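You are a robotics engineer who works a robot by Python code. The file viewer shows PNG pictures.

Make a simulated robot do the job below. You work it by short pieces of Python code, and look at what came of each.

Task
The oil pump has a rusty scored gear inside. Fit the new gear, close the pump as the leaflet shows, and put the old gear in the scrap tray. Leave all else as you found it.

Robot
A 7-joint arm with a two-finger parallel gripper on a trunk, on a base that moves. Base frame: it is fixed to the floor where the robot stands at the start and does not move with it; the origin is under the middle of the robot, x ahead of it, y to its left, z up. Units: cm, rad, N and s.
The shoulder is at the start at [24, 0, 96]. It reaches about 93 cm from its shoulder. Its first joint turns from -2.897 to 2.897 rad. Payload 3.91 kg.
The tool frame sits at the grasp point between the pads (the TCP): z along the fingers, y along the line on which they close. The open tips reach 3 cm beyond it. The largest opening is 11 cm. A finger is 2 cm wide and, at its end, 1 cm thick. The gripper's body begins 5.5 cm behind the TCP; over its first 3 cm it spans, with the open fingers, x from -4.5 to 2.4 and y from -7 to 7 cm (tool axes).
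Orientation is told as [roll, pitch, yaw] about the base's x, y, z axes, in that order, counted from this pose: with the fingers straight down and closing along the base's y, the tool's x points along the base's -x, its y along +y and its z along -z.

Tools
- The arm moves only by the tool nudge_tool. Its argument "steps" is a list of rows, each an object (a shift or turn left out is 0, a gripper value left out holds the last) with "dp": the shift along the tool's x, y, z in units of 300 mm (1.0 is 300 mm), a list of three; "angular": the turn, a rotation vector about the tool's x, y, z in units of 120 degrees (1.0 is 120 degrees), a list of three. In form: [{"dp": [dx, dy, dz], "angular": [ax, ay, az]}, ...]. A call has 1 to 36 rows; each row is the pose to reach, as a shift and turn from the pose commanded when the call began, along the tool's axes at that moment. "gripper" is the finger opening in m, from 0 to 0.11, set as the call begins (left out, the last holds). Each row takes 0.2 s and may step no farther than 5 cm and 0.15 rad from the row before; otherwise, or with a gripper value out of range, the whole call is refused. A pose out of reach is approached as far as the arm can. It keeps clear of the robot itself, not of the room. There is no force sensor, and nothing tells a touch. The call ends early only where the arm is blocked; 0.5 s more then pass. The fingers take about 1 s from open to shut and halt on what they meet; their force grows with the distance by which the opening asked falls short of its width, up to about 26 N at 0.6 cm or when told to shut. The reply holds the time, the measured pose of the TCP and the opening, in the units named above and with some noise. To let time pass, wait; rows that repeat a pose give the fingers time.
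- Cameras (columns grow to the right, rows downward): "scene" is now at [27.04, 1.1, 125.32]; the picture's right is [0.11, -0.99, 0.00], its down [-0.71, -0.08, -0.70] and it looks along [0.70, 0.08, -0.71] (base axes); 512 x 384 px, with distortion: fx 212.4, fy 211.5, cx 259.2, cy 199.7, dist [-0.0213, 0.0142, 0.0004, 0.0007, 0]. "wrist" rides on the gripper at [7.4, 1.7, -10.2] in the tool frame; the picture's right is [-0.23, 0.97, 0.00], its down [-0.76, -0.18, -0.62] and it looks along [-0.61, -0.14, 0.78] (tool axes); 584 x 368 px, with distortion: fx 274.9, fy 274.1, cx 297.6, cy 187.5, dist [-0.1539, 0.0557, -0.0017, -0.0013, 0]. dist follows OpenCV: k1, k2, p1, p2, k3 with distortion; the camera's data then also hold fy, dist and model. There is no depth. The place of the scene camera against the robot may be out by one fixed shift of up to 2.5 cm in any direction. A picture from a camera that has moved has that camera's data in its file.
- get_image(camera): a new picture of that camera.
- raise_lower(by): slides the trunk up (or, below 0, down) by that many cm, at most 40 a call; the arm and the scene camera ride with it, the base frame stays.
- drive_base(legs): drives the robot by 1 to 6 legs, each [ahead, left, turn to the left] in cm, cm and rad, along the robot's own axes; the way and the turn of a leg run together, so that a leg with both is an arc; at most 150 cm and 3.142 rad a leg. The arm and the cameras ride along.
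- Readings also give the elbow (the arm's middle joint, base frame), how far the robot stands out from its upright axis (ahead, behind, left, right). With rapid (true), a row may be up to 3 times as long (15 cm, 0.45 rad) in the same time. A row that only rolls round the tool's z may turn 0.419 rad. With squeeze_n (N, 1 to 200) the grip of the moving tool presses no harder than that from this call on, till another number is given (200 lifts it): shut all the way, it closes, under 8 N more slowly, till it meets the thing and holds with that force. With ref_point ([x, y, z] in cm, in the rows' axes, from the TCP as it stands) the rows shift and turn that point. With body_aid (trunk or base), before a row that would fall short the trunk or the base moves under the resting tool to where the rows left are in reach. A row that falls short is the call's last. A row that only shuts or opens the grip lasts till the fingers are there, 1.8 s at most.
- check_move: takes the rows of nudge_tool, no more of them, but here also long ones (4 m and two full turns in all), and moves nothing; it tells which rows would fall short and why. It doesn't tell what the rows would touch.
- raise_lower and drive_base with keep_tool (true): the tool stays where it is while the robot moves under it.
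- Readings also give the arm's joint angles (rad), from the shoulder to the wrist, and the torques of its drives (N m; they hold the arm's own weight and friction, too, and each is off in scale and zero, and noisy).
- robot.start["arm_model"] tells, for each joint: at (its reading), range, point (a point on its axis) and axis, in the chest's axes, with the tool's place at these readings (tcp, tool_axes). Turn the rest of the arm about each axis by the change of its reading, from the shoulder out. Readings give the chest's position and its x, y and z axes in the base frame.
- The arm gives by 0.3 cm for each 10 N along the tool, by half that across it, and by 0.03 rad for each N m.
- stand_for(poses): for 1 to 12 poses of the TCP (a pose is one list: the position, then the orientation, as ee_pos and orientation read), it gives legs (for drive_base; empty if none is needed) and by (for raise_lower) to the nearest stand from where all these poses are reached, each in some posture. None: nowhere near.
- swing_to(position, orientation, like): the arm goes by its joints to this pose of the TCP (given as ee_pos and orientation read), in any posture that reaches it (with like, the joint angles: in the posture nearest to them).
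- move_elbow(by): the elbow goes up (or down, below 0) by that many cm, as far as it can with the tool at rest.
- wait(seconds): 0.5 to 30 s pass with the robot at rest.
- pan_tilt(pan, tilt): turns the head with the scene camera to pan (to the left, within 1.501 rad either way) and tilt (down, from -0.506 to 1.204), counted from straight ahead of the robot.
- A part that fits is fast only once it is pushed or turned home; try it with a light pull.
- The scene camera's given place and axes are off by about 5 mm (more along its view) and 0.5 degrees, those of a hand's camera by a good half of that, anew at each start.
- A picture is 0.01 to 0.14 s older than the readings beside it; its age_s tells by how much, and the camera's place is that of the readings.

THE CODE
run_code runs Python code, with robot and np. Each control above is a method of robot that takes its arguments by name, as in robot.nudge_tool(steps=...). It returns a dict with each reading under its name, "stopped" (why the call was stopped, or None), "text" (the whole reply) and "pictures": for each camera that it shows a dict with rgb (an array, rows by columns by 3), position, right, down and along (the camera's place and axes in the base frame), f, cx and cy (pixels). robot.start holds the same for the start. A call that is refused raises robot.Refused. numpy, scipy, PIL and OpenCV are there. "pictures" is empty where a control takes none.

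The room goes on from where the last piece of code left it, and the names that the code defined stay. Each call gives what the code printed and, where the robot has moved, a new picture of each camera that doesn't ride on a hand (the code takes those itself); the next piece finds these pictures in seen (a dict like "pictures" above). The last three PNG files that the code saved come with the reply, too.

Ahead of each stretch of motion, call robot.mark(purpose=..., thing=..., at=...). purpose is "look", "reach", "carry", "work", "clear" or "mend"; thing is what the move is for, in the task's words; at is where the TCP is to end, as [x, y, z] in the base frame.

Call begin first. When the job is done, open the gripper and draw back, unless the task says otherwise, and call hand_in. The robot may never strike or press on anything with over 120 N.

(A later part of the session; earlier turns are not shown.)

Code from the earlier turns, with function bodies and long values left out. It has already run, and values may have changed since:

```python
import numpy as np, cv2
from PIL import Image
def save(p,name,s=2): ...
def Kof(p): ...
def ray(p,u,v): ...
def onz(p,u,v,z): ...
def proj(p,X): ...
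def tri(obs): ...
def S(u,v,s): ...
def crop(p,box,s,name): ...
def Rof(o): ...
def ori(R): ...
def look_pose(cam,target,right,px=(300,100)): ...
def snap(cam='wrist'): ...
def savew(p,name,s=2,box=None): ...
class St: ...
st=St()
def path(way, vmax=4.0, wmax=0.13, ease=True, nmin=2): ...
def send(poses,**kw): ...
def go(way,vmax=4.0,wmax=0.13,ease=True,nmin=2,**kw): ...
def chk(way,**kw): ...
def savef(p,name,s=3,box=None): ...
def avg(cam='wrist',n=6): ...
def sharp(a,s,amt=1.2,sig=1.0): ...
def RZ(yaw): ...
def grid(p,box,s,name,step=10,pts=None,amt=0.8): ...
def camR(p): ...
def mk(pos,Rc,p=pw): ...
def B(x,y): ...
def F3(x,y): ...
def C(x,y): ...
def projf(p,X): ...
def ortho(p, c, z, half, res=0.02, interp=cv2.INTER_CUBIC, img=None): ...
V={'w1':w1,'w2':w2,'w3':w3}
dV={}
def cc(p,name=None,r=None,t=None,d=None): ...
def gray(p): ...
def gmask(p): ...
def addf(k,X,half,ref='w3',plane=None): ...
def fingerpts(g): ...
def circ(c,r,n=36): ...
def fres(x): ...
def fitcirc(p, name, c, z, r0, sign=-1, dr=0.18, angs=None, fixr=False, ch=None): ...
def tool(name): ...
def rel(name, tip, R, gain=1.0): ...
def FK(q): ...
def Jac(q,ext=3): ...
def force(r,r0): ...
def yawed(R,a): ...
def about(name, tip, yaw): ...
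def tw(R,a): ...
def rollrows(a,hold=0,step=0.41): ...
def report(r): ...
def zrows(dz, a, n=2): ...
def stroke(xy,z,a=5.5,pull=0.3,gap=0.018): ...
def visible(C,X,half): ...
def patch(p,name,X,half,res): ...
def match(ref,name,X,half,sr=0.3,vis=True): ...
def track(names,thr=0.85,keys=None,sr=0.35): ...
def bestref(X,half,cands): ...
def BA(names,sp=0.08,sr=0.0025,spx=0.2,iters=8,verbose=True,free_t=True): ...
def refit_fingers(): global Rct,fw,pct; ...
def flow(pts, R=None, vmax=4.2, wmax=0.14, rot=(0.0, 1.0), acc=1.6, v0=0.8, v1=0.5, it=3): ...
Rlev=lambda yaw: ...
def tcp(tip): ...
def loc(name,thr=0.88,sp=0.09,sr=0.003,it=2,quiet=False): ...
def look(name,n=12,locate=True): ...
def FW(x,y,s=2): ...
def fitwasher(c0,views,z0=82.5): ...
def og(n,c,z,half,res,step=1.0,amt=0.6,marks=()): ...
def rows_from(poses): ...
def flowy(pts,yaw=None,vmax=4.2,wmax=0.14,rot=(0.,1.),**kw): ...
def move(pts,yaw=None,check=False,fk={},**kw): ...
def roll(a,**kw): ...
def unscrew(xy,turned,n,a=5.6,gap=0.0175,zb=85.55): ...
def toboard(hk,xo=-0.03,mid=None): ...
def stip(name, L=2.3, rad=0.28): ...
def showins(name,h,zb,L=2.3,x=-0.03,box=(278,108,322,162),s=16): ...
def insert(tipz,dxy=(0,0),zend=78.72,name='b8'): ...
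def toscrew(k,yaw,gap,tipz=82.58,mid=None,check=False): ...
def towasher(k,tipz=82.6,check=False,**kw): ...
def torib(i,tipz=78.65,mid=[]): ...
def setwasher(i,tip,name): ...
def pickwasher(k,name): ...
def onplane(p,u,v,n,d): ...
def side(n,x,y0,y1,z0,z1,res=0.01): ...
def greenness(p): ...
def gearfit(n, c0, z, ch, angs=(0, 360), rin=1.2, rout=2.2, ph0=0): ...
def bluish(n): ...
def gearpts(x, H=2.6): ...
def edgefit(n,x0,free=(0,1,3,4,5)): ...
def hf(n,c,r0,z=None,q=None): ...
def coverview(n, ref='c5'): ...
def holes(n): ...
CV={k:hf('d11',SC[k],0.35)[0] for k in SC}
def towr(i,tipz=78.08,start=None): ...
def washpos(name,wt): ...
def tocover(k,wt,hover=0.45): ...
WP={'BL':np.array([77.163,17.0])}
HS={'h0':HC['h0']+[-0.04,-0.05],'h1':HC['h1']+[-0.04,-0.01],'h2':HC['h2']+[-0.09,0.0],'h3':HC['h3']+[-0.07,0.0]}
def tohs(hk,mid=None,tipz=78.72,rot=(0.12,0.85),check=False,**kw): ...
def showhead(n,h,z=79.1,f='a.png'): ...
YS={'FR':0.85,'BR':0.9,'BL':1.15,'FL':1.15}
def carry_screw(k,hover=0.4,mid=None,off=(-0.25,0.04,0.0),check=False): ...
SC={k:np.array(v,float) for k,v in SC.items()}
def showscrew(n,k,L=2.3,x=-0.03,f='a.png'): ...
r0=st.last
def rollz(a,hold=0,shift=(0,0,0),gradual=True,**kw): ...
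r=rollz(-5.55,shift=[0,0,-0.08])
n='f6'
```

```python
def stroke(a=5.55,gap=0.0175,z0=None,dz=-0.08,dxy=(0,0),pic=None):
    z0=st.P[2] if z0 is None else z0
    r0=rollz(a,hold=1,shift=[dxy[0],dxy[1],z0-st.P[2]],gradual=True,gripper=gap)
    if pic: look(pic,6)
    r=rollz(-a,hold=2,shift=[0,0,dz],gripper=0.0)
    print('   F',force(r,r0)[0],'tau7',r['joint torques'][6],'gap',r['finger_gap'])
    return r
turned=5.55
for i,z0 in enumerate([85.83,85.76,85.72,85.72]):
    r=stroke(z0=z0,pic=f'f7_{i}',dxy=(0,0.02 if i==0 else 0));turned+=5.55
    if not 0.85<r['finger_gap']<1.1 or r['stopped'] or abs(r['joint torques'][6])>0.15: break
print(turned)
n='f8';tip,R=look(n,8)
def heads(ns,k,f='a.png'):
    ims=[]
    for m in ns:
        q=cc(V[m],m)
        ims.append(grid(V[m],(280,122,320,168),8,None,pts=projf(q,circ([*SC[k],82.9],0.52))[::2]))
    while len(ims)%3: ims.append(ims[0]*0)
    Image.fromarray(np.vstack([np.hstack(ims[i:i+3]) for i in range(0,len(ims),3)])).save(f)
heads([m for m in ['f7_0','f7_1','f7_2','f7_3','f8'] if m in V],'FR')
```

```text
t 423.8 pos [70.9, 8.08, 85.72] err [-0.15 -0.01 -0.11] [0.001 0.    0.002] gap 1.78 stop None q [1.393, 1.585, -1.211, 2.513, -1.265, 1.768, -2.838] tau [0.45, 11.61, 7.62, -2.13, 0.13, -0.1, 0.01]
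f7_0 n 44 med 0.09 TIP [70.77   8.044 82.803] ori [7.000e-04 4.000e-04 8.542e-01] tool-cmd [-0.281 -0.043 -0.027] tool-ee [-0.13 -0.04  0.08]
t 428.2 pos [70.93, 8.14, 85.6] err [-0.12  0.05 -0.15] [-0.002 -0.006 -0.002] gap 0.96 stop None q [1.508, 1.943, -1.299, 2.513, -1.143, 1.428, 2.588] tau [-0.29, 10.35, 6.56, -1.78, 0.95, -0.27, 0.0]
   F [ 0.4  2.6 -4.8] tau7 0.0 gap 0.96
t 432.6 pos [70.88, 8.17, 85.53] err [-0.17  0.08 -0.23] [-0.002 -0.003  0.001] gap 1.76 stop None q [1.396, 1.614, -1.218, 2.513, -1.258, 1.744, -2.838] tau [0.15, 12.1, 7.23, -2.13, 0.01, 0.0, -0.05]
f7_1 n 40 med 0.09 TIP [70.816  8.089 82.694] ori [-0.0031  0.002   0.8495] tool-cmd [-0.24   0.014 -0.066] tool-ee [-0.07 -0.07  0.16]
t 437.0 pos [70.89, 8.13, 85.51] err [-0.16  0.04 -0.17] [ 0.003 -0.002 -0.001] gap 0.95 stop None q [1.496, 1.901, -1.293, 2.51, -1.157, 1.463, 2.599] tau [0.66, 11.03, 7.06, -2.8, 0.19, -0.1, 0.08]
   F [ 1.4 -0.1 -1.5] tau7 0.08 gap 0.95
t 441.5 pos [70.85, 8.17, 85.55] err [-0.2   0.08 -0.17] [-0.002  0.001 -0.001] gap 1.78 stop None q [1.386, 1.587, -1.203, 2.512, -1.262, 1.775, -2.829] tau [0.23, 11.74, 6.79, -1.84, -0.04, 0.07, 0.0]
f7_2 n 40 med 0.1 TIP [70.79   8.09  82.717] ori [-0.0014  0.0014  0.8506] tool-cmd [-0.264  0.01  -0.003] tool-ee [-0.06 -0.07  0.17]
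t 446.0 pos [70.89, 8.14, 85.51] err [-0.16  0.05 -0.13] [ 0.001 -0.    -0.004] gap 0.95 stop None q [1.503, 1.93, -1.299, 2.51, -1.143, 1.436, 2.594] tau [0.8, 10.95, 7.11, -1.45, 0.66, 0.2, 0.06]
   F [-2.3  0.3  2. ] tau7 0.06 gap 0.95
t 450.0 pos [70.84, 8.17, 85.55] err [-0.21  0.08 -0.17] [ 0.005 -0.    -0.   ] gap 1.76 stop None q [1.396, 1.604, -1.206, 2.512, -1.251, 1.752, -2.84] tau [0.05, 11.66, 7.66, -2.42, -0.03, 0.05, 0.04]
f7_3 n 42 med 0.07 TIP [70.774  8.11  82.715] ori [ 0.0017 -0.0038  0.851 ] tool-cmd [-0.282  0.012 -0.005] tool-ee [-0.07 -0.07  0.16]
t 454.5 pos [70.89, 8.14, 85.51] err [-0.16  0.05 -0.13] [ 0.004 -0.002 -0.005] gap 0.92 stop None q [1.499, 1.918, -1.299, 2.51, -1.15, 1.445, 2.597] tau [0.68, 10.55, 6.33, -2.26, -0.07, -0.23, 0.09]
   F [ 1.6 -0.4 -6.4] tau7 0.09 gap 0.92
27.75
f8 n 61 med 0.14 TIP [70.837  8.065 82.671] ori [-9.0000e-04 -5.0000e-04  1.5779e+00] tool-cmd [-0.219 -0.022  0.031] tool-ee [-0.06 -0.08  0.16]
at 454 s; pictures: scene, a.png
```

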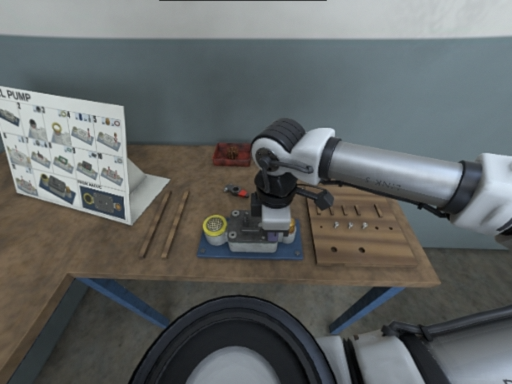

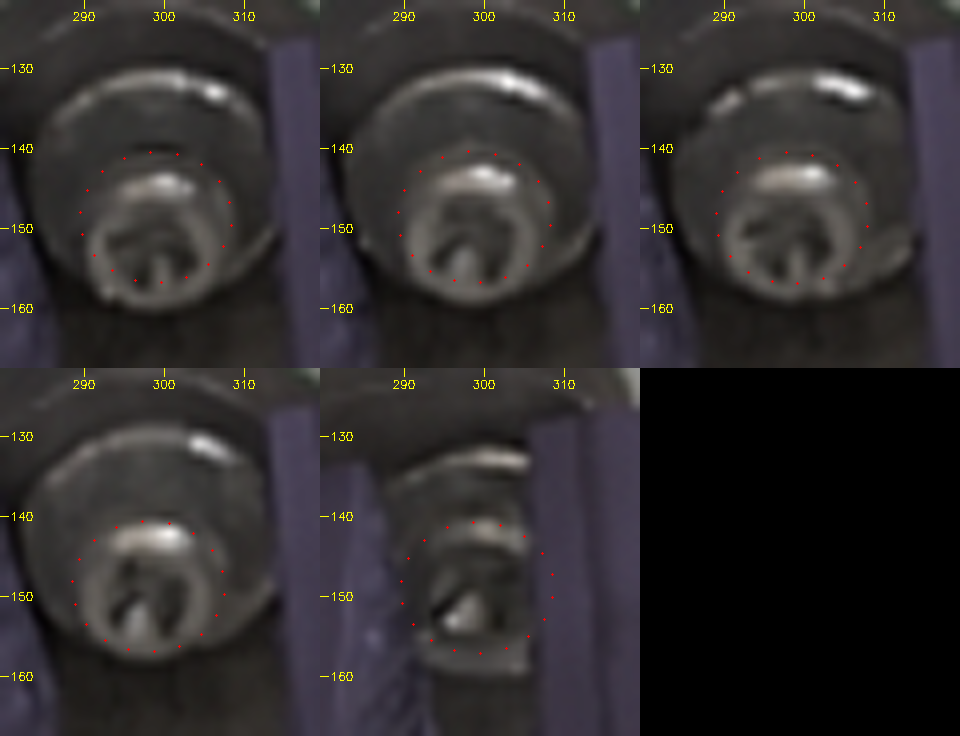

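```python
r0=rollz(5.55,hold=1,shift=[0.02,0,85.63-st.P[2]],gripper=0.0175)
n='f9';tip,R=look(n,12)
for m in V:
    if m[0] in 'gr' and m in dV:
        t_,R_=tool(m);t_=t_+3*R_[:,2];print(m,t_.round(2),ori(R_).round(2)[2],V[m].get('gap'))
```

```text
t 458.7 pos [70.87, 8.16, 85.51] err [-0.2   0.07 -0.12] [ 0.005 -0.002  0.002] gap 1.74 stop None q [1.396, 1.606, -1.208, 2.512, -1.253, 1.752, -2.841] tau [0.17, 12.07, 7.11, -2.22, -0.01, -0.04, 0.09]
f9 n 42 med 0.09 TIP [70.809  8.103 82.678] ori [ 4.000e-04 -2.000e-03  8.529e-01] tool-cmd [-0.267  0.012  0.048] tool-ee [-0.06 -0.06  0.17]
g1 [70.82  8.04 82.72] 0.0 2.58
g2 [70.81  8.09 82.71] -0.0 1.04
g3 [70.79  8.03 82.7 ] -0.0 0.98
g4 [70.78  7.98 82.91] 0.85 0.92
g5 [70.9   7.81 83.23] 0.85 0.0
g6 [70.7   8.07 83.28] -0.0 2.2
g7 [70.79  8.08 82.6 ] -0.7 2.2
g9 [70.79  8.09 82.67] -0.01 0.96
g10 [70.81  8.02 82.7 ] 0.88 0.96
g11 [70.92  7.85 82.66] 0.88 0.96
g12 [70.76  8.08 82.55] -0.0 1.77
g13 [70.86  8.03 82.72] 1.58 1.76
g14 [70.82  8.09 82.83] 0.0 0.91
g15 [70.81  8.03 82.78] 0.0 0.91
g16 [70.8   8.02 82.8 ] 0.81 0.94
g17 [70.93  7.89 82.87] 0.8 0.97
g18 [70.8   8.05 83.27] 0.81 0.96
g19 [70.88  8.   85.95] 0.8 0.96
r1 [77.02  8.05 82.71] 1.58 1.73
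r2 [77.01  7.98 82.74] 0.9 0.97
r3 [77.02  8.01 83.36] 0.9 0.96
r4 [77.11 17.   82.79] 1.83 1.77
r5 [77.12 16.98 82.65] 1.83 1.76
r6 [77.13 16.99 82.76] 1.15 0.95
r7 [77.1  17.09 83.3 ] 1.15 0.97
r8 [70.93 17.09 82.67] 1.83 1.48
r9 [70.89 17.01 82.76] 1.15 0.96
r10 [70.84 17.08 83.28] 1.15 0.97
r11 [70.91 17.1  83.89] 1.15 0.97
at 459 s; pictures: scene
```

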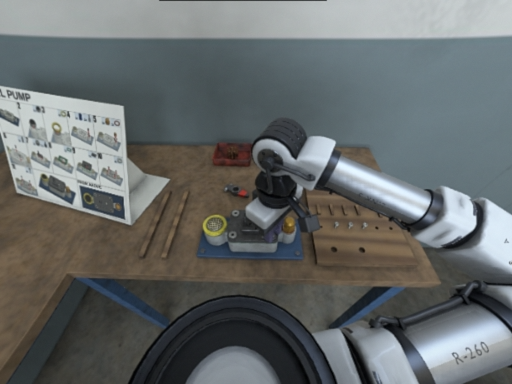

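```python
def headview(m,k,s=10):
    q=cc(V[m],m);u,v=projf(q,np.r_[SC[k],82.7]);u=int(round(u));v=int(round(v))
    return grid(V[m],(u-20,v-21,u+20,v+21),s,None,pts=np.vstack([projf(q,circ([*SC[k],82.9],0.52))[::2],projf(q,circ([*SC[k],82.5],0.91))[::2]]),step=1000)
ims=[headview(m,k) for m,k in [('g1','FR'),('r1','BR'),('r4','BL'),('f7_2','FR'),('f7_3','FR'),('f9','FR')]]
Image.fromarray(np.vstack([np.hstack(ims[:3]),np.hstack(ims[3:])])).save('a.png')
```

```text
at 459 s; pictures: a.png
```

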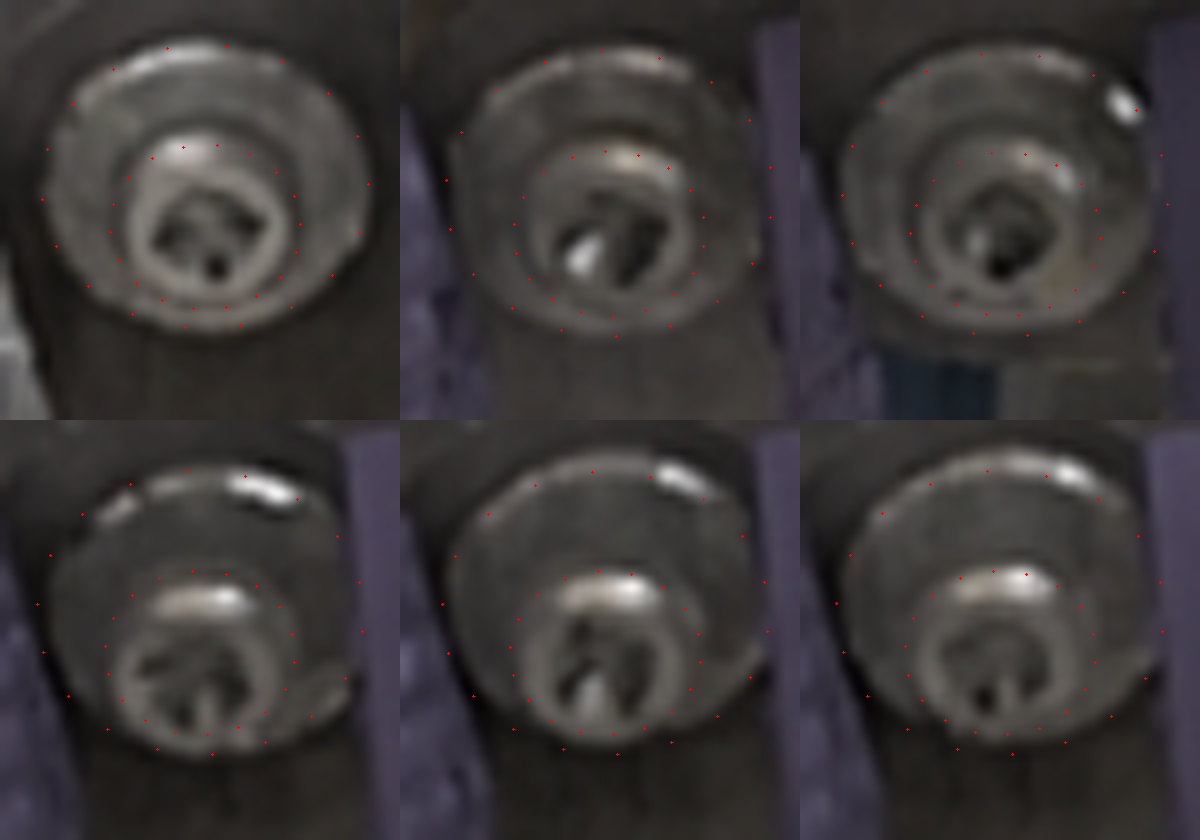

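```python
r=rollz(-5.55,hold=2,shift=[0,0,-0.03],gripper=0.0);turned+=5.55
print('   F',force(r,r0)[0],'tau7',r['joint torques'][6],'gap',r['finger_gap'])
n='f10';tip,R=look(n,8)
Image.fromarray(np.hstack([headview('f6','FR'),headview('f8','FR'),headview('f10','FR')])).save('a.png')
```

```text
t 463.4 pos [70.89, 8.18, 85.5] err [-0.18  0.09 -0.1 ] [ 0.004 -0.003  0.001] gap 0.97 stop None q [1.506, 1.944, -1.306, 2.512, -1.141, 1.419, 2.583] tau [0.9, 10.96, 5.99, -2.18, -0.1, 0.03, 0.11]
   F [ 1.2 -1.  -5.2] tau7 0.11 gap 0.97
f10 n 59 med 0.12 TIP [70.847  8.104 82.668] ori [-1.3000e-03 -8.0000e-04  1.5826e+00] tool-cmd [-0.23   0.016  0.068] tool-ee [-0.05 -0.08  0.17]
at 463 s; pictures: scene, a.png
```

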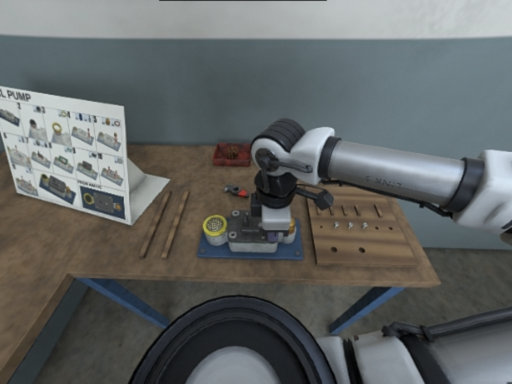

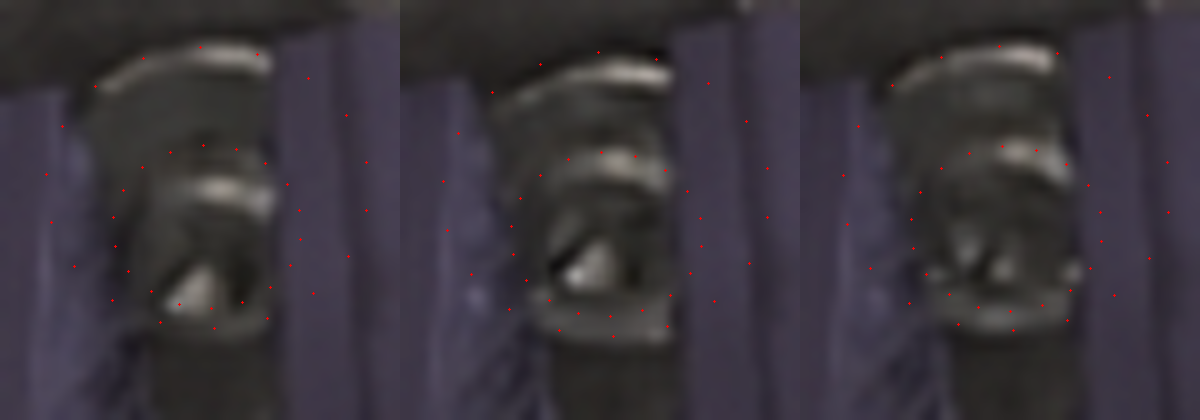

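```python
r0=rollz(5.55,hold=1,shift=[0.0,0,85.66-st.P[2]],gripper=0.0175)
n='f11';tip,R=look(n,14)
ims=[headview(m,k) for m,k in [('g1','FR'),('r1','BR'),('r4','BL'),('f7_3','FR'),('f9','FR'),('f11','FR')]]
Image.fromarray(np.vstack([np.hstack(ims[:3]),np.hstack(ims[3:])])).save('a.png')
ims=[cv2.normalize(og(m,[*SC['FR']],z,0.7,0.004,amt=0.8),None,0,255,cv2.NORM_MINMAX) for m,z in [('g1',82.9),('f7_1',83.2),('f7_2',83.12),('f7_3',83.05),('f9',82.97),('f11',82.9)]]
Image.fromarray(np.vstack([np.hstack(ims[:3]),np.hstack(ims[3:])])).save('b.png')
```

```text
t 467.7 pos [71.04, 8.12, 85.65] err [-0.03  0.03 -0.01] [ 0.006 -0.    -0.001] gap 1.76 stop None q [1.403, 1.618, -1.222, 2.51, -1.255, 1.733, -2.848] tau [0.53, 12.14, 7.13, -1.99, -0.07, -0.03, -0.03]
f11 n 40 med 0.09 TIP [70.884  8.086 82.676] ori [ 0.0039 -0.0019  0.8504] tool-cmd [-0.184 -0.012  0.016] tool-ee [-0.15 -0.05  0.03]
at 468 s; pictures: scene, a.png, b.png
```

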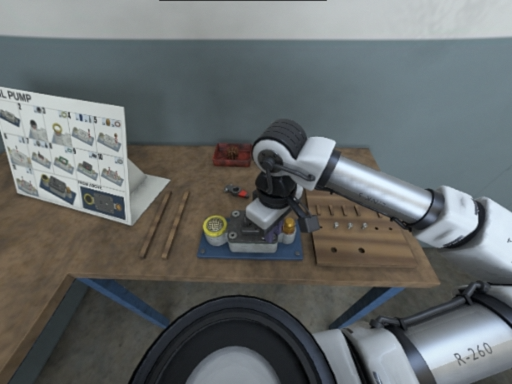

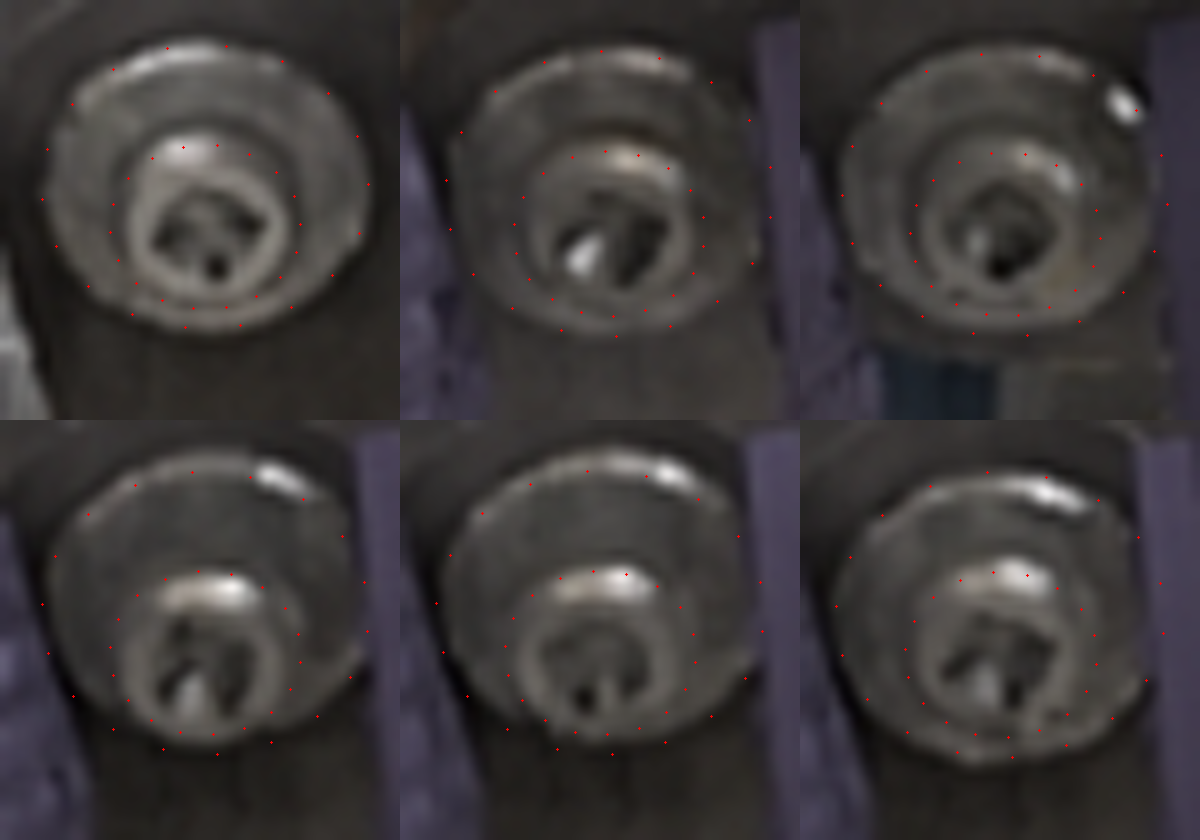

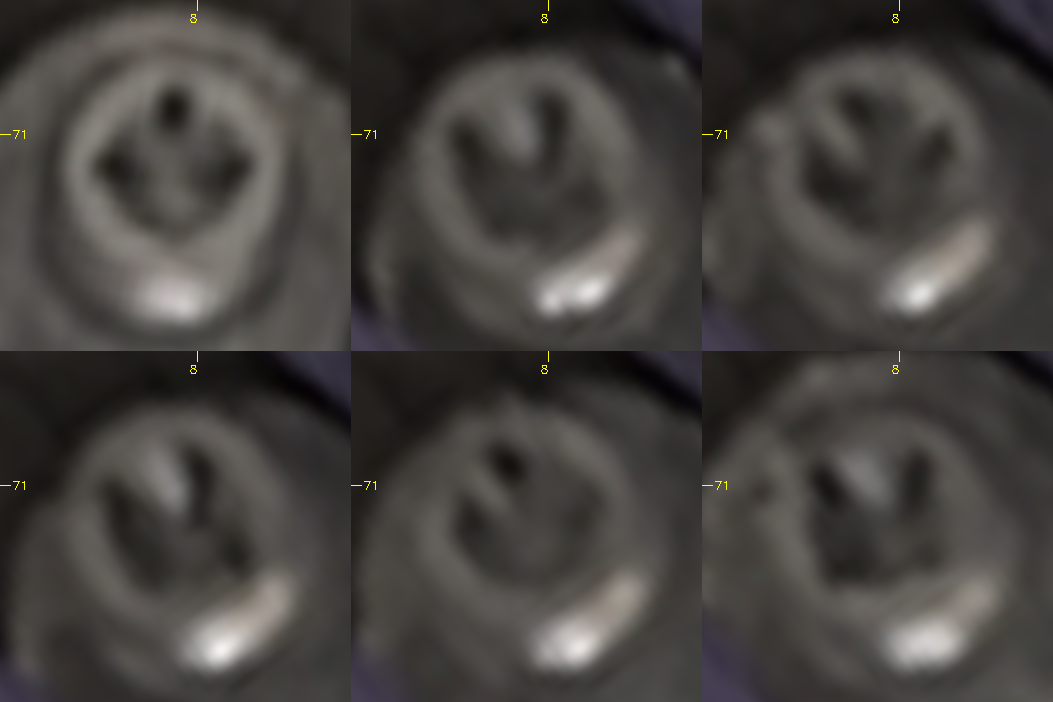

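```python
r=rollz(-2.4,hold=2,shift=[-0.02,0,-0.02],gripper=0.0);turned+=2.4
print('   F',force(r,r0)[0],'tau7',r['joint torques'][6],'gap',r['finger_gap'])
def tau7(n=6):
    return np.mean([robot.get_image(camera='wrist')['joint torques'][6] for i in range(n)])
try: print(tau7())
except Exception as e: print('no readings',e)
n='f12';tip,R=look(n,14)
ims=[cv2.normalize(og(m,[*SC['FR']],z,0.7,0.004,amt=0.8),None,0,255,cv2.NORM_MINMAX) for m,z in [('g1',82.9),('f11',82.9),('f12',82.9)]]
Image.fromarray(np.hstack(ims)).save('b.png')
```

```text
t 470.5 pos [70.99, 8.17, 85.66] err [-0.06  0.08  0.02] [ 0.004 -0.001  0.003] gap 0.96 stop None q [1.487, 1.88, -1.288, 2.508, -1.162, 1.482, -0.545] tau [0.41, 11.09, 6.86, -2.81, 0.22, 0.0, 0.07]
   F [ 1.8  0.6 -1.9] tau7 0.07 gap 0.96
no readings 'joint torques'
f12 n 39 med 0.17 TIP [70.862  8.174 82.644] ori [-1.5000e-03  0.0000e+00 -1.5466e+00] tool-cmd [-0.186  0.088  0.004] tool-ee [-0.12  0.   -0.02]
at 471 s; pictures: scene, b.png
```

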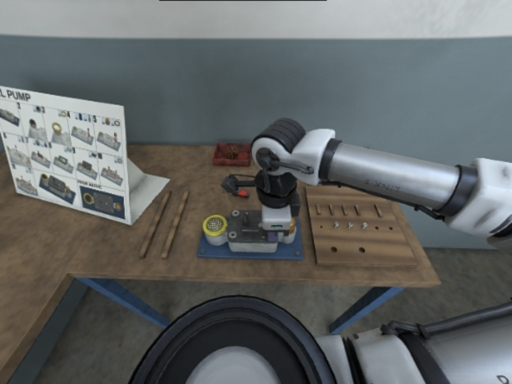

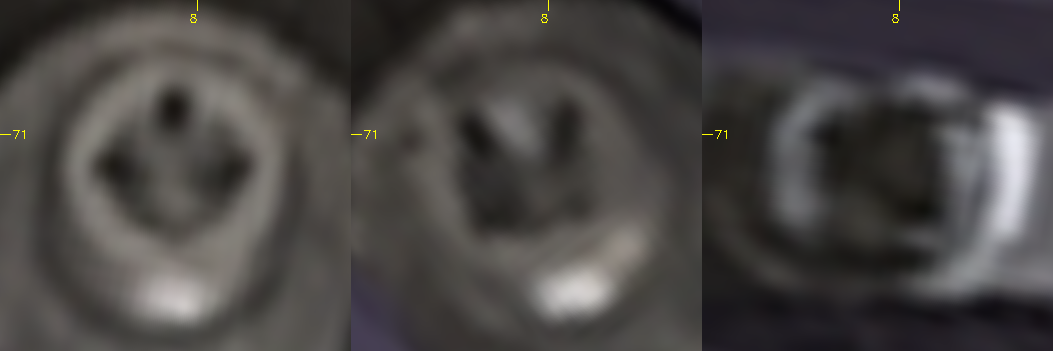

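```python
look('f12',40)
def enh(m,k,z=82.9,half=0.6,res=0.003):
    q=cc(V[m],m);g=V[m]['rgb'].astype(np.float32).mean(2)
    g=g+1.0*(g-cv2.GaussianBlur(g,(0,0),1.0))
    o=ortho(q,SC[k],z,half,res,img=g);n_=o.shape[0];yy,xx=np.mgrid[:n_,:n_]-n_//2
    ins=np.hypot(xx,yy)*res<0.38
    lo,hi=np.percentile(o[ins],[0.5,92]);o=np.clip((o-lo)/(hi-lo)*220,0,255).astype(np.uint8)
    return cv2.cvtColor(o,cv2.COLOR_GRAY2RGB)
ims=[enh(m,'FR',z) for m,z in [('g1',82.9),('g2',82.9),('f8',82.97),('f9',82.97),('f10',82.9),('f11',82.9),('f12',82.9),('g12',82.9)]]
Image.fromarray(np.vstack([np.hstack(ims[:4]),np.hstack(ims[4:])])).save('a.png')
print(st.last['text'])
```

```text
f12 n 39 med 0.16 TIP [70.864  8.175 82.643] ori [-1.6000e-03 -1.0000e-04 -1.5467e+00] tool-cmd [-0.184  0.09   0.003] tool-ee [-0.12  0.01 -0.02]
t: 470.5
ee_pos: [70.99, 8.17, 85.66]
orientation: [0.0, 0.001, -1.547]
finger_gap: 0.96
joint angles: [1.487, 1.88, -1.288, 2.508, -1.162, 1.482, -0.545]
joint torques: [0.41, 11.09, 6.86, -2.81, 0.22, 0.0, 0.07]
elbow: [50.16, -21.74, 107.9]
joints allow a turn about the tool's z of: [0.349, -2.618]
trunk travel left (down, up): [-47.5, 20.7]
robot x, y, heading: [19.96, 12.15, -0.001]
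stands out: [56.6, 34.0, 34.0, 40.8]
chest position: [34.01, 12.03, 96.11]
chest axes: [[1.0, 0.0021, 0.0], [-0.0021, 1.0, -0.0001], [0.0, 0.0001, 1.0]]
head pan, tilt: [0.002, 0.848]
at 471 s; pictures: a.png
```

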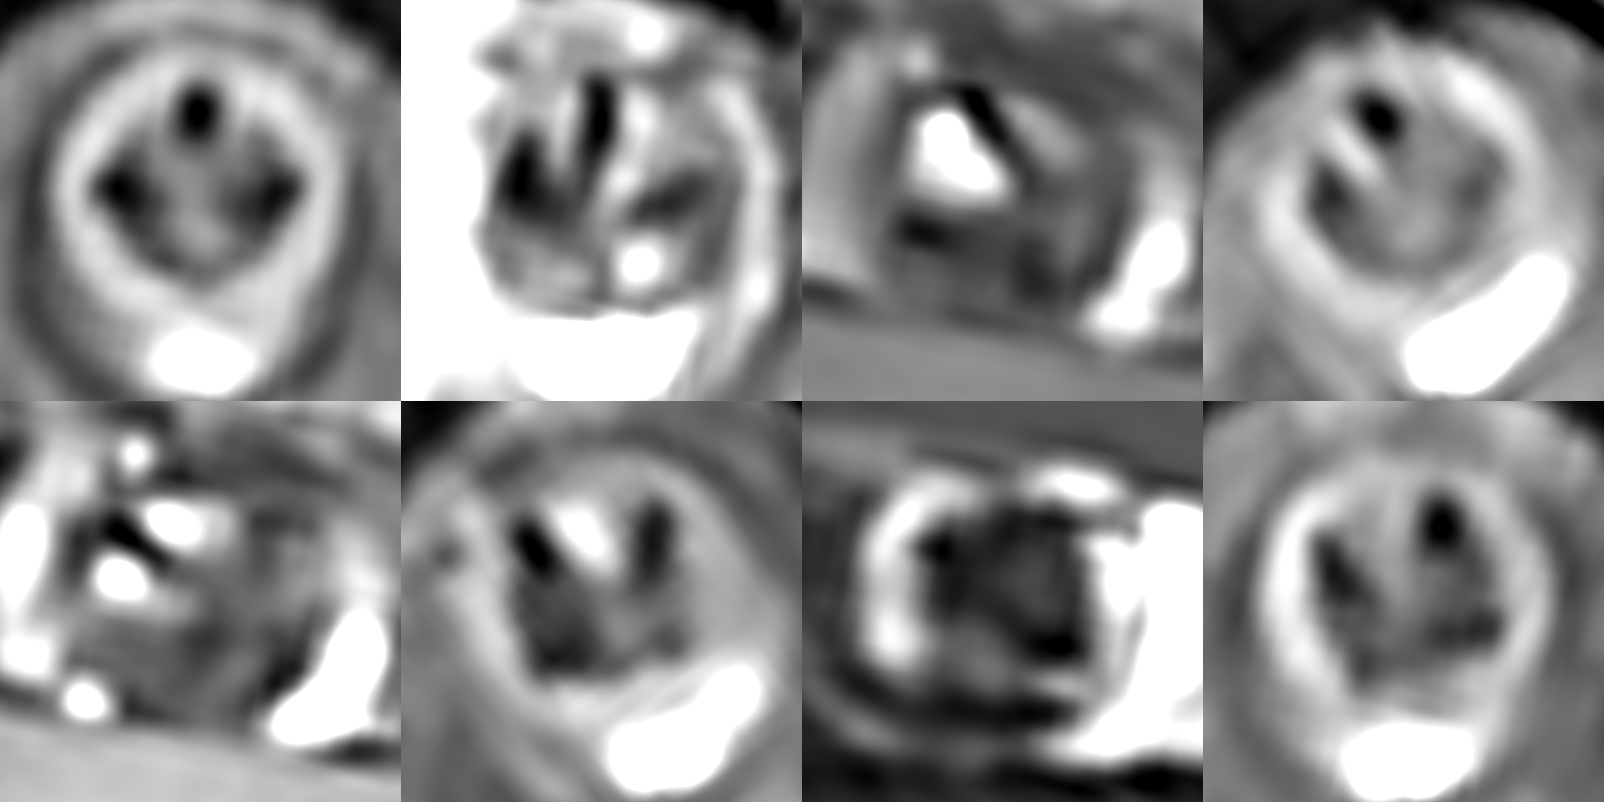

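```python
best=[]
for m in V:
    try:
        q=cc(V[m],m if m in dV else None)
    except Exception as e: continue
    X=np.array([87.0,18.0,76.8]);d=X-q['position']
    if d@q['along']<0: continue
    uv=projf(q,X)
    if 40<uv[0]<540 and 20<uv[1]<205: best.append((np.linalg.norm(d),m,uv.round()))
best.sort(key=lambda x:x[0]);print(best[:12])
ims=[]
for _,m,uv in best[:3]+[b for b in best if b[1][0]=='w'][:3]:
    u,v=uv.astype(int);pad=np.pad(V[m]['rgb'],((100,100),(100,100),(0,0)))
    ims.append(grid(pad,(u+100-80,v+100-60,u+100+80,v+100+60),3,None,step=1000))
while len(ims)%3: ims.append(ims[0]*0)
Image.fromarray(np.vstack([np.hstack(ims[i:i+3]) for i in range(0,len(ims),3)])).save('a.png')
```

```text
[(np.float64(23.022998358872645), 'r5', array([169., 117.])), (np.float64(23.123634066546305), 'r4', array([169., 116.])), (np.float64(23.72049307984953), 'a7b', array([496.,  70.])), (np.float64(23.75909157403275), 'a7c', array([495.,  70.])), (np.float64(23.877454282616657), 'a7', array([492.,  70.])), (np.float64(25.058274868346178), 'r6', array([217., 179.])), (np.float64(25.44882883286278), 'r7', array([217., 175.])), (np.float64(25.47824663313766), 'a10b', array([252., 200.])), (np.float64(25.500835040373534), 'a10c', array([251., 199.])), (np.float64(25.611521716928618), 'e7', array([334., 204.])), (np.float64(25.6375494245703), 'e6', array([334., 204.])), (np.float64(25.645964615738183), 'a10', array([252., 198.]))]
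at 471 s; pictures: a.png
```

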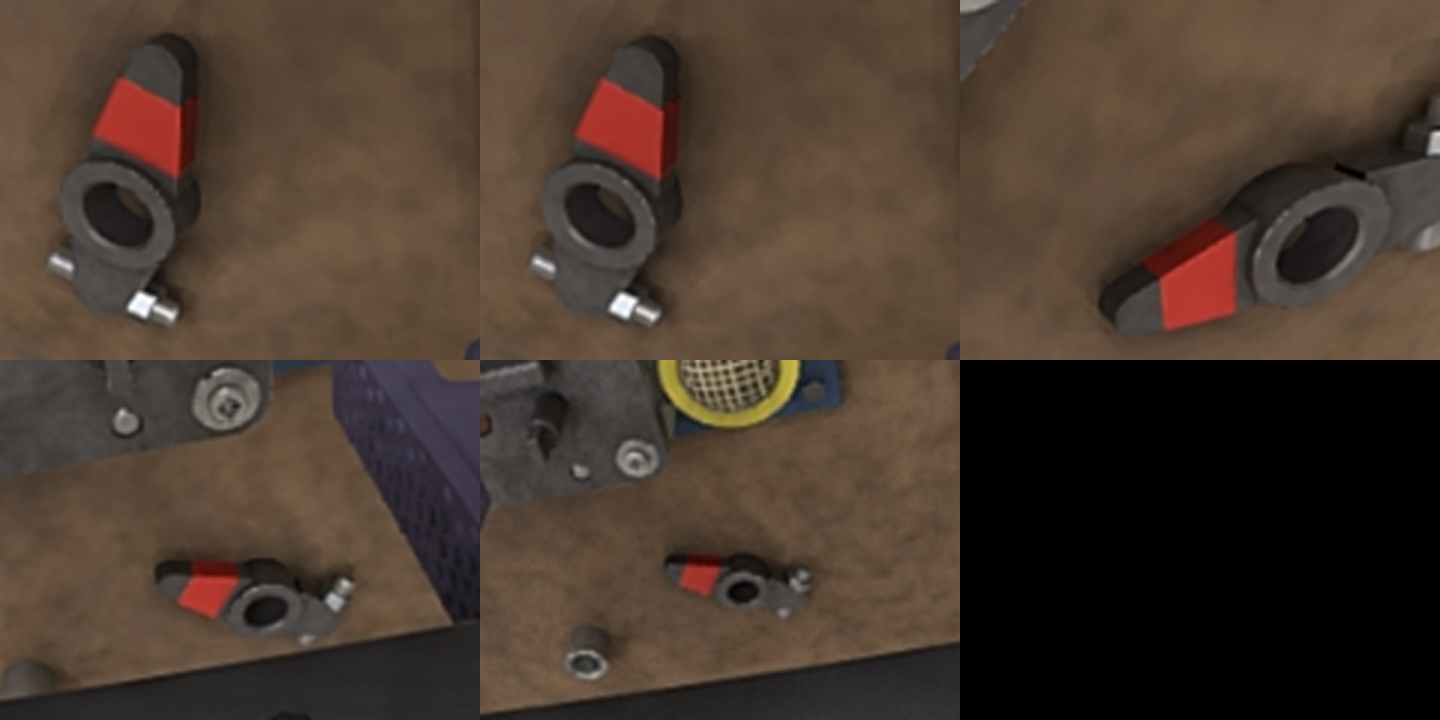

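```python
def pull(name,d=0.28):
    r0=st.last;z0=tool(list(V)[-1] if False else name[0])[0][2]
    r=go([(st.P+[0,0,d],st.R)],vmax=0.15,ease=False)
    look(name[1],6);z1=tool(name[1])[0][2]
    print('pull F',force(r,r0)[0],'rise',round(z1-z0,3),'gap',r['finger_gap'])
    return z1-z0,r
rise,r=pull(('f12','f13'))
if rise<0.16 and r['finger_gap']>0.85:
    robot.mark(purpose='clear',thing='cover screw',at=[float(x) for x in st.P])
    r=send([(st.P,st.R)],gripper=0.02)
    look('f14',20)
    ims=[enh(m,'FR',z) for m,z in [('f11',82.9),('f12',82.9),('f14',82.9)]]
    Image.fromarray(np.hstack(ims)).save('a.png')
    Image.fromarray(np.hstack([headview(m,'FR') for m in ['g1','f11','f14']])).save('b.png')
```

```text
t 471.0 pos [71.07, 8.04, 85.6] err [ 0.02 -0.05 -0.32] [ 0.004 -0.001  0.003] gap 0.96 stop None q [1.489, 1.88, -1.286, 2.51, -1.161, 1.482, -0.545] tau [1.14, 11.56, 8.45, -2.87, 0.73, 0.4, -0.01]
f13 n 40 med 0.16 TIP [70.86   8.171 82.64 ] ori [-6.000e-04  5.000e-04 -1.547e+00] tool-cmd [-0.191  0.084 -0.28 ] tool-ee [-0.21  0.13  0.04]
pull F [-3.4 -1.1  8.2] rise -0.004 gap 0.96
t 471.8 pos [70.91, 8.21, 85.92] err [-0.14  0.12  0.  ] [ 0.006 -0.001  0.002] gap 1.98 stop None q [1.489, 1.881, -1.279, 2.508, -1.154, 1.485, -0.546] tau [0.34, 11.61, 6.97, -3.39, 0.03, 0.02, -0.01]
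f14 n 39 med 0.16 TIP [70.834  8.184 82.92 ] ori [-8.0000e-04  9.0000e-04 -1.5473e+00] tool-cmd [-0.217  0.096 -0.   ] tool-ee [-0.07 -0.03 -0.  ]
at 472 s; pictures: scene, a.png, b.png
```

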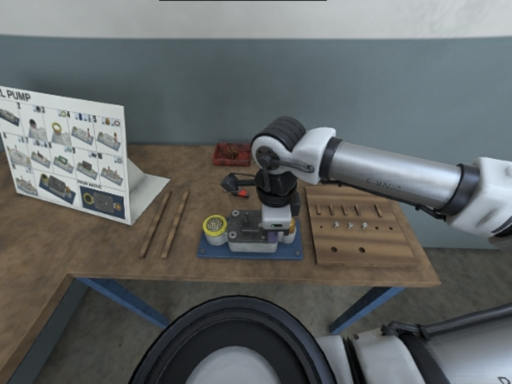

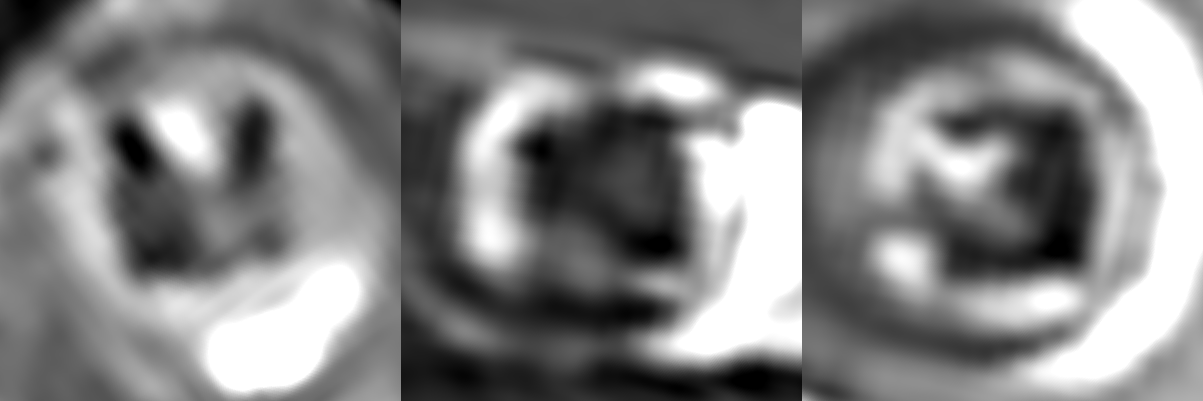

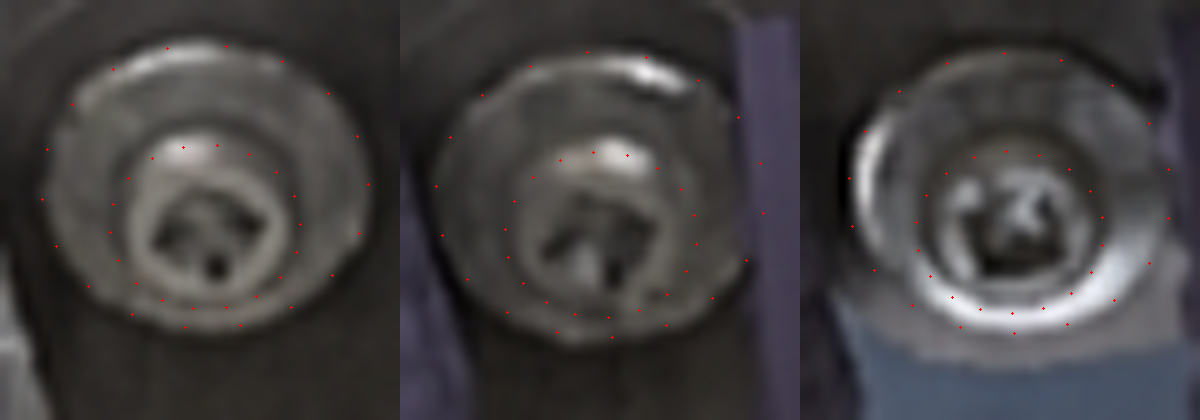

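```python
def tohs(hk,mid=None,tipz=78.72,rot=(0.12,0.85),off=(-0.25,0.04,0.0),check=False,**kw):
    T=np.array([*HS[hk],tipz+3])-np.array(off)
    up=st.P.copy();up[2]=90.6
    pts=[up]+(mid or [])+[[T[0]*.9+up[0]*.1,T[1]+2.5,90.0],T+[0,0,5],T]
    fk=dict(rot=rot,v1=0.3,acc=1.2)
    if kw.get('rapid'): fk['wmax']=0.3
    if check: return move(pts,0,check=True,fk=fk,**kw)
    robot.mark(purpose='reach',thing='cover screw',at=[float(x) for x in T])
    return move(pts,0,fk=fk,**kw)
r=tohs('h1',rapid=True)
n='f15';tip,R=look(n,10)
print('head-tip',(np.r_[HS['h1'],78.7]-tip).round(3))
showhead(n,HS['h1']);
```

```text
t 474.2 pos [76.95, -8.54, 81.58] err [-0.08  0.07 -0.14] [0.    0.003 0.   ] gap 1.98 stop None q [1.66, 1.648, -1.431, 2.183, -1.428, 1.644, -2.604] tau [-0.23, 14.71, 9.35, -0.69, 0.01, -0.02, 0.07]
f15 n 7 med 0.14 TIP [76.815 -8.57  78.636] ori [-0.0021  0.002  -0.0003] tool-cmd [-0.21   0.046 -0.084] tool-ee [-0.13 -0.02  0.06]
head-tip [-0.034  0.001  0.064]
at 474 s; pictures: scene, a.png
```

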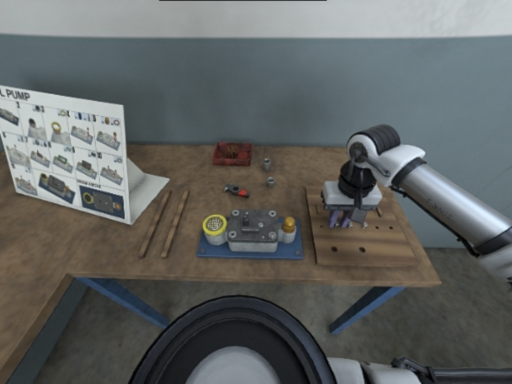

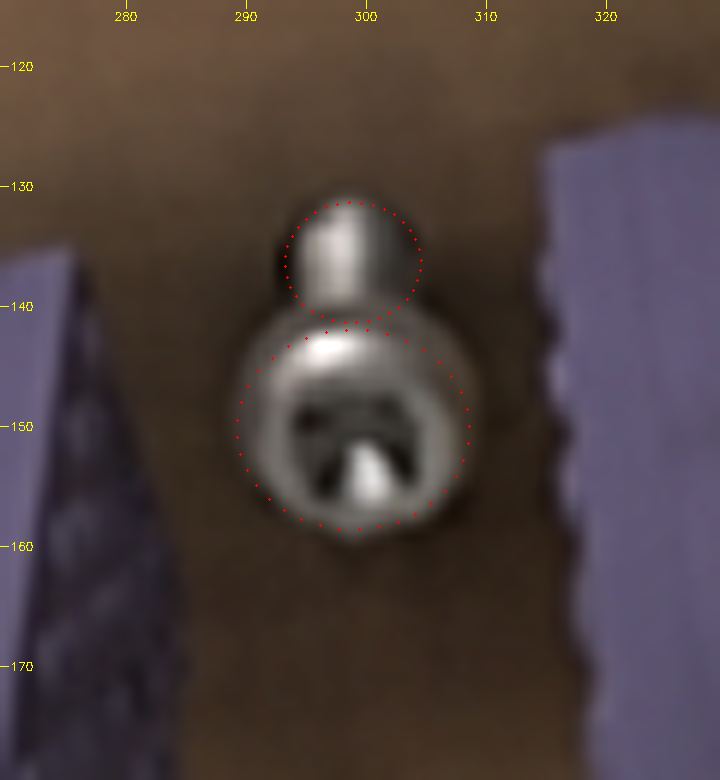

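```python
Ls=2.3-(78.73-tip[2]);xs=-(HS['h1'][0]-tip[0])-0.01;print(Ls,xs)
def carry_screw(k,L,x,hover=0.4,mid=None,off=(-0.24,0.03,0.02),check=False):
    tipT=np.r_[(SC[k]+WP[k]+CV[k])/3,82.5+hover]-RZ(YS[k])@np.array([x,0,L])
    T=tipT+[0,0,3]-np.array(off)
    up=st.P+[0,0,7.5]
    pts=[up,[st.P[0]*.8+T[0]*.2,min(st.P[1]+4.0,-1),92.6]]+(mid or [])+[T+[0,0,4.5],T]
    fk=dict(rot=(0.2,0.85),v0=0.5,v1=0.3,acc=1.0)
    if check: return move(pts,YS[k],check=True,fk=fk)
    robot.mark(purpose='carry',thing='cover screw',at=[float(x) for x in T+[0,0,-2.2]])
    return move(pts,YS[k],fk=fk)
print(RZ(0))
r=send([(st.P,st.R)],gripper=0.0)
if 0.9<r['finger_gap']<1.05:
    r=carry_screw('BL',Ls,xs,mid=[[77.3,10,92.8]])
    n='f16';tip,R=look(n,12);showscrew(n,'BL',Ls,xs);
```

```text
2.206471641680909 0.024058421323123864
[[-1.  0.  0.]
 [ 0.  1.  0.]
 [ 0.  0. -1.]]
t 475.0 pos [76.95, -8.54, 81.59] err [-0.08  0.07 -0.13] [0.    0.001 0.   ] gap 0.98 stop None q [1.658, 1.648, -1.431, 2.183, -1.428, 1.642, -2.604] tau [0.37, 13.63, 9.04, -0.97, 0.03, 0.03, 0.02]
t 478.3 pos [77.36, 17.14, 87.98] err [-0.03  0.14 -0.11] [ 0.005 -0.001 -0.003] gap 0.98 stop None q [1.04, 1.756, -1.264, 2.295, -1.225, 1.669, -2.986] tau [0.95, 12.64, 8.65, -1.77, 0.01, -0.08, -0.01]
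f16 n 56 med 0.15 TIP [77.266 17.083 85.012] ori [ 0.0018 -0.0024  1.1476] tool-cmd [-0.122  0.072 -0.075] tool-ee [-0.09 -0.07  0.03]
screw tip [77.255 17.068 82.805] hole-tip [-0.114 -0.058 -0.305]
at 478 s; pictures: scene, a.png
```

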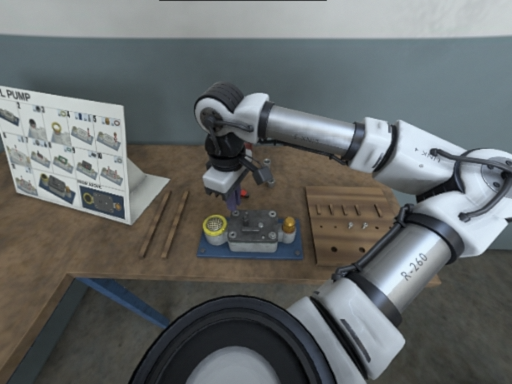

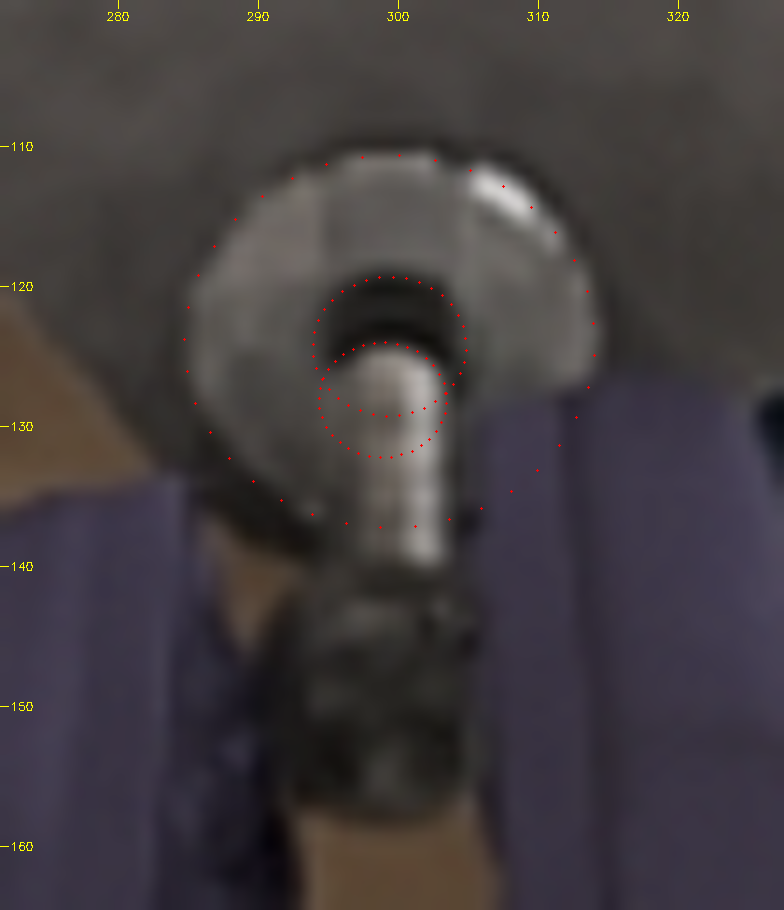

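```python
robot.mark(purpose='carry',thing='cover screw',at=[float(x) for x in st.P+[0,0,-2.2]])
r0=st.last
r=go([(st.P+[-0.06,-0.04,-0.15],st.R)],vmax=0.3,ease=False);print(force(r,r0)[0])
n='f17';tip,R=look(n,8);showscrew(n,'BL',Ls,xs);
```

```text
t 479.0 pos [77.14, 17.03, 87.85] err [-0.19  0.07 -0.09] [ 0.005 -0.001 -0.005] gap 0.98 stop None q [1.045, 1.754, -1.264, 2.3, -1.227, 1.669, -2.986] tau [0.86, 12.39, 7.94, -2.15, -0.04, -0.08, 0.0]
[ 1.4  0.2 -2.5]
f17 n 56 med 0.12 TIP [77.106 16.977 84.923] ori [ 0.0019 -0.0024  1.1472] tool-cmd [-0.222  0.006 -0.014] tool-ee [-0.03 -0.06  0.07]
screw tip [77.095 16.962 82.716] hole-tip [ 0.046  0.049 -0.216]
at 479 s; pictures: scene, a.png
```

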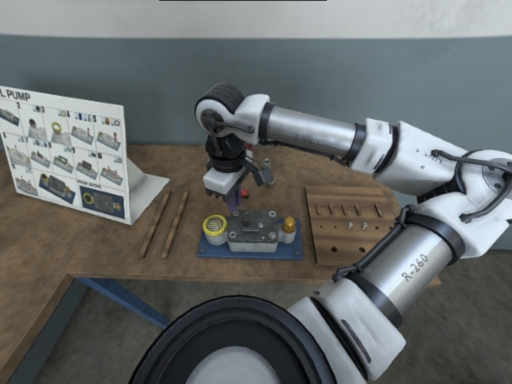

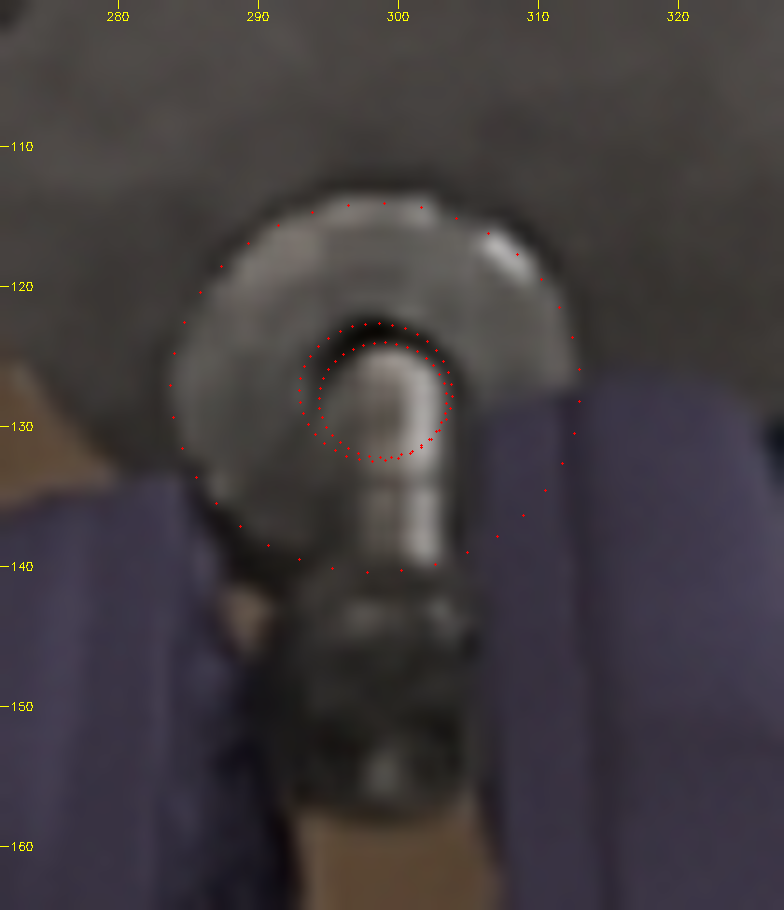

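```python
def lower(k,tip,L,x,dxy,names):
    r0=st.last
    zmid=82.05+L
    r=go([(st.P+[dxy[0],dxy[1],-0.1],st.R),(st.P+[dxy[0],dxy[1],zmid-tip[2]],st.R)],vmax=0.3,ease=False);F=force(r,r0)[0];print(F)
    tip,R=look(names[0],6)
    if F[2]<-6 or tip[2]>zmid+0.17:
        print('not in');showscrew(names[0],k,L,x);return False
    r=go([(st.P+[0,0,80.74-0.11+L-tip[2]],st.R)],vmax=0.35,ease=False);F=force(r,r0)[0];print(F)
    tip,R=look(names[1],8);showscrew(names[1],k,L,x)
    return True
lower('BL',tip,Ls,xs,(0.015,0.02),('f18','f19'))
```

```text
t 479.9 pos [77.16, 17.03, 87.22] err [-0.19  0.05 -0.05] [ 0.006  0.001 -0.003] gap 0.98 stop None q [1.045, 1.747, -1.278, 2.307, -1.239, 1.662, -2.983] tau [0.43, 12.35, 8.09, -2.05, -0.01, -0.04, 0.05]
[-0.3  0.8  0.3]
f18 n 54 med 0.16 TIP [77.067 16.992 84.332] ori [ 0.0024 -0.002   1.1474] tool-cmd [-0.274  0.002  0.061] tool-ee [-0.09 -0.05  0.11]
t 481.1 pos [77.17, 16.98, 85.87] err [-0.18 -0.    0.09] [ 0.006  0.001 -0.003] gap 0.98 stop None q [1.045, 1.731, -1.311, 2.32, -1.274, 1.646, -2.981] tau [1.03, 11.53, 6.98, -1.44, -0.15, 0.17, 0.07]
[-0.7 -0.3 -3.5]
f19 n 52 med 0.13 TIP [77.121 17.003 82.969] ori [ 0.0029 -0.0016  1.1481] tool-cmd [-0.218  0.013  0.194] tool-ee [-0.04  0.02  0.1 ]
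screw tip [77.107 16.987 80.762] hole-tip [0.033 0.023 1.738]
at 481 s; pictures: scene, a.png
```

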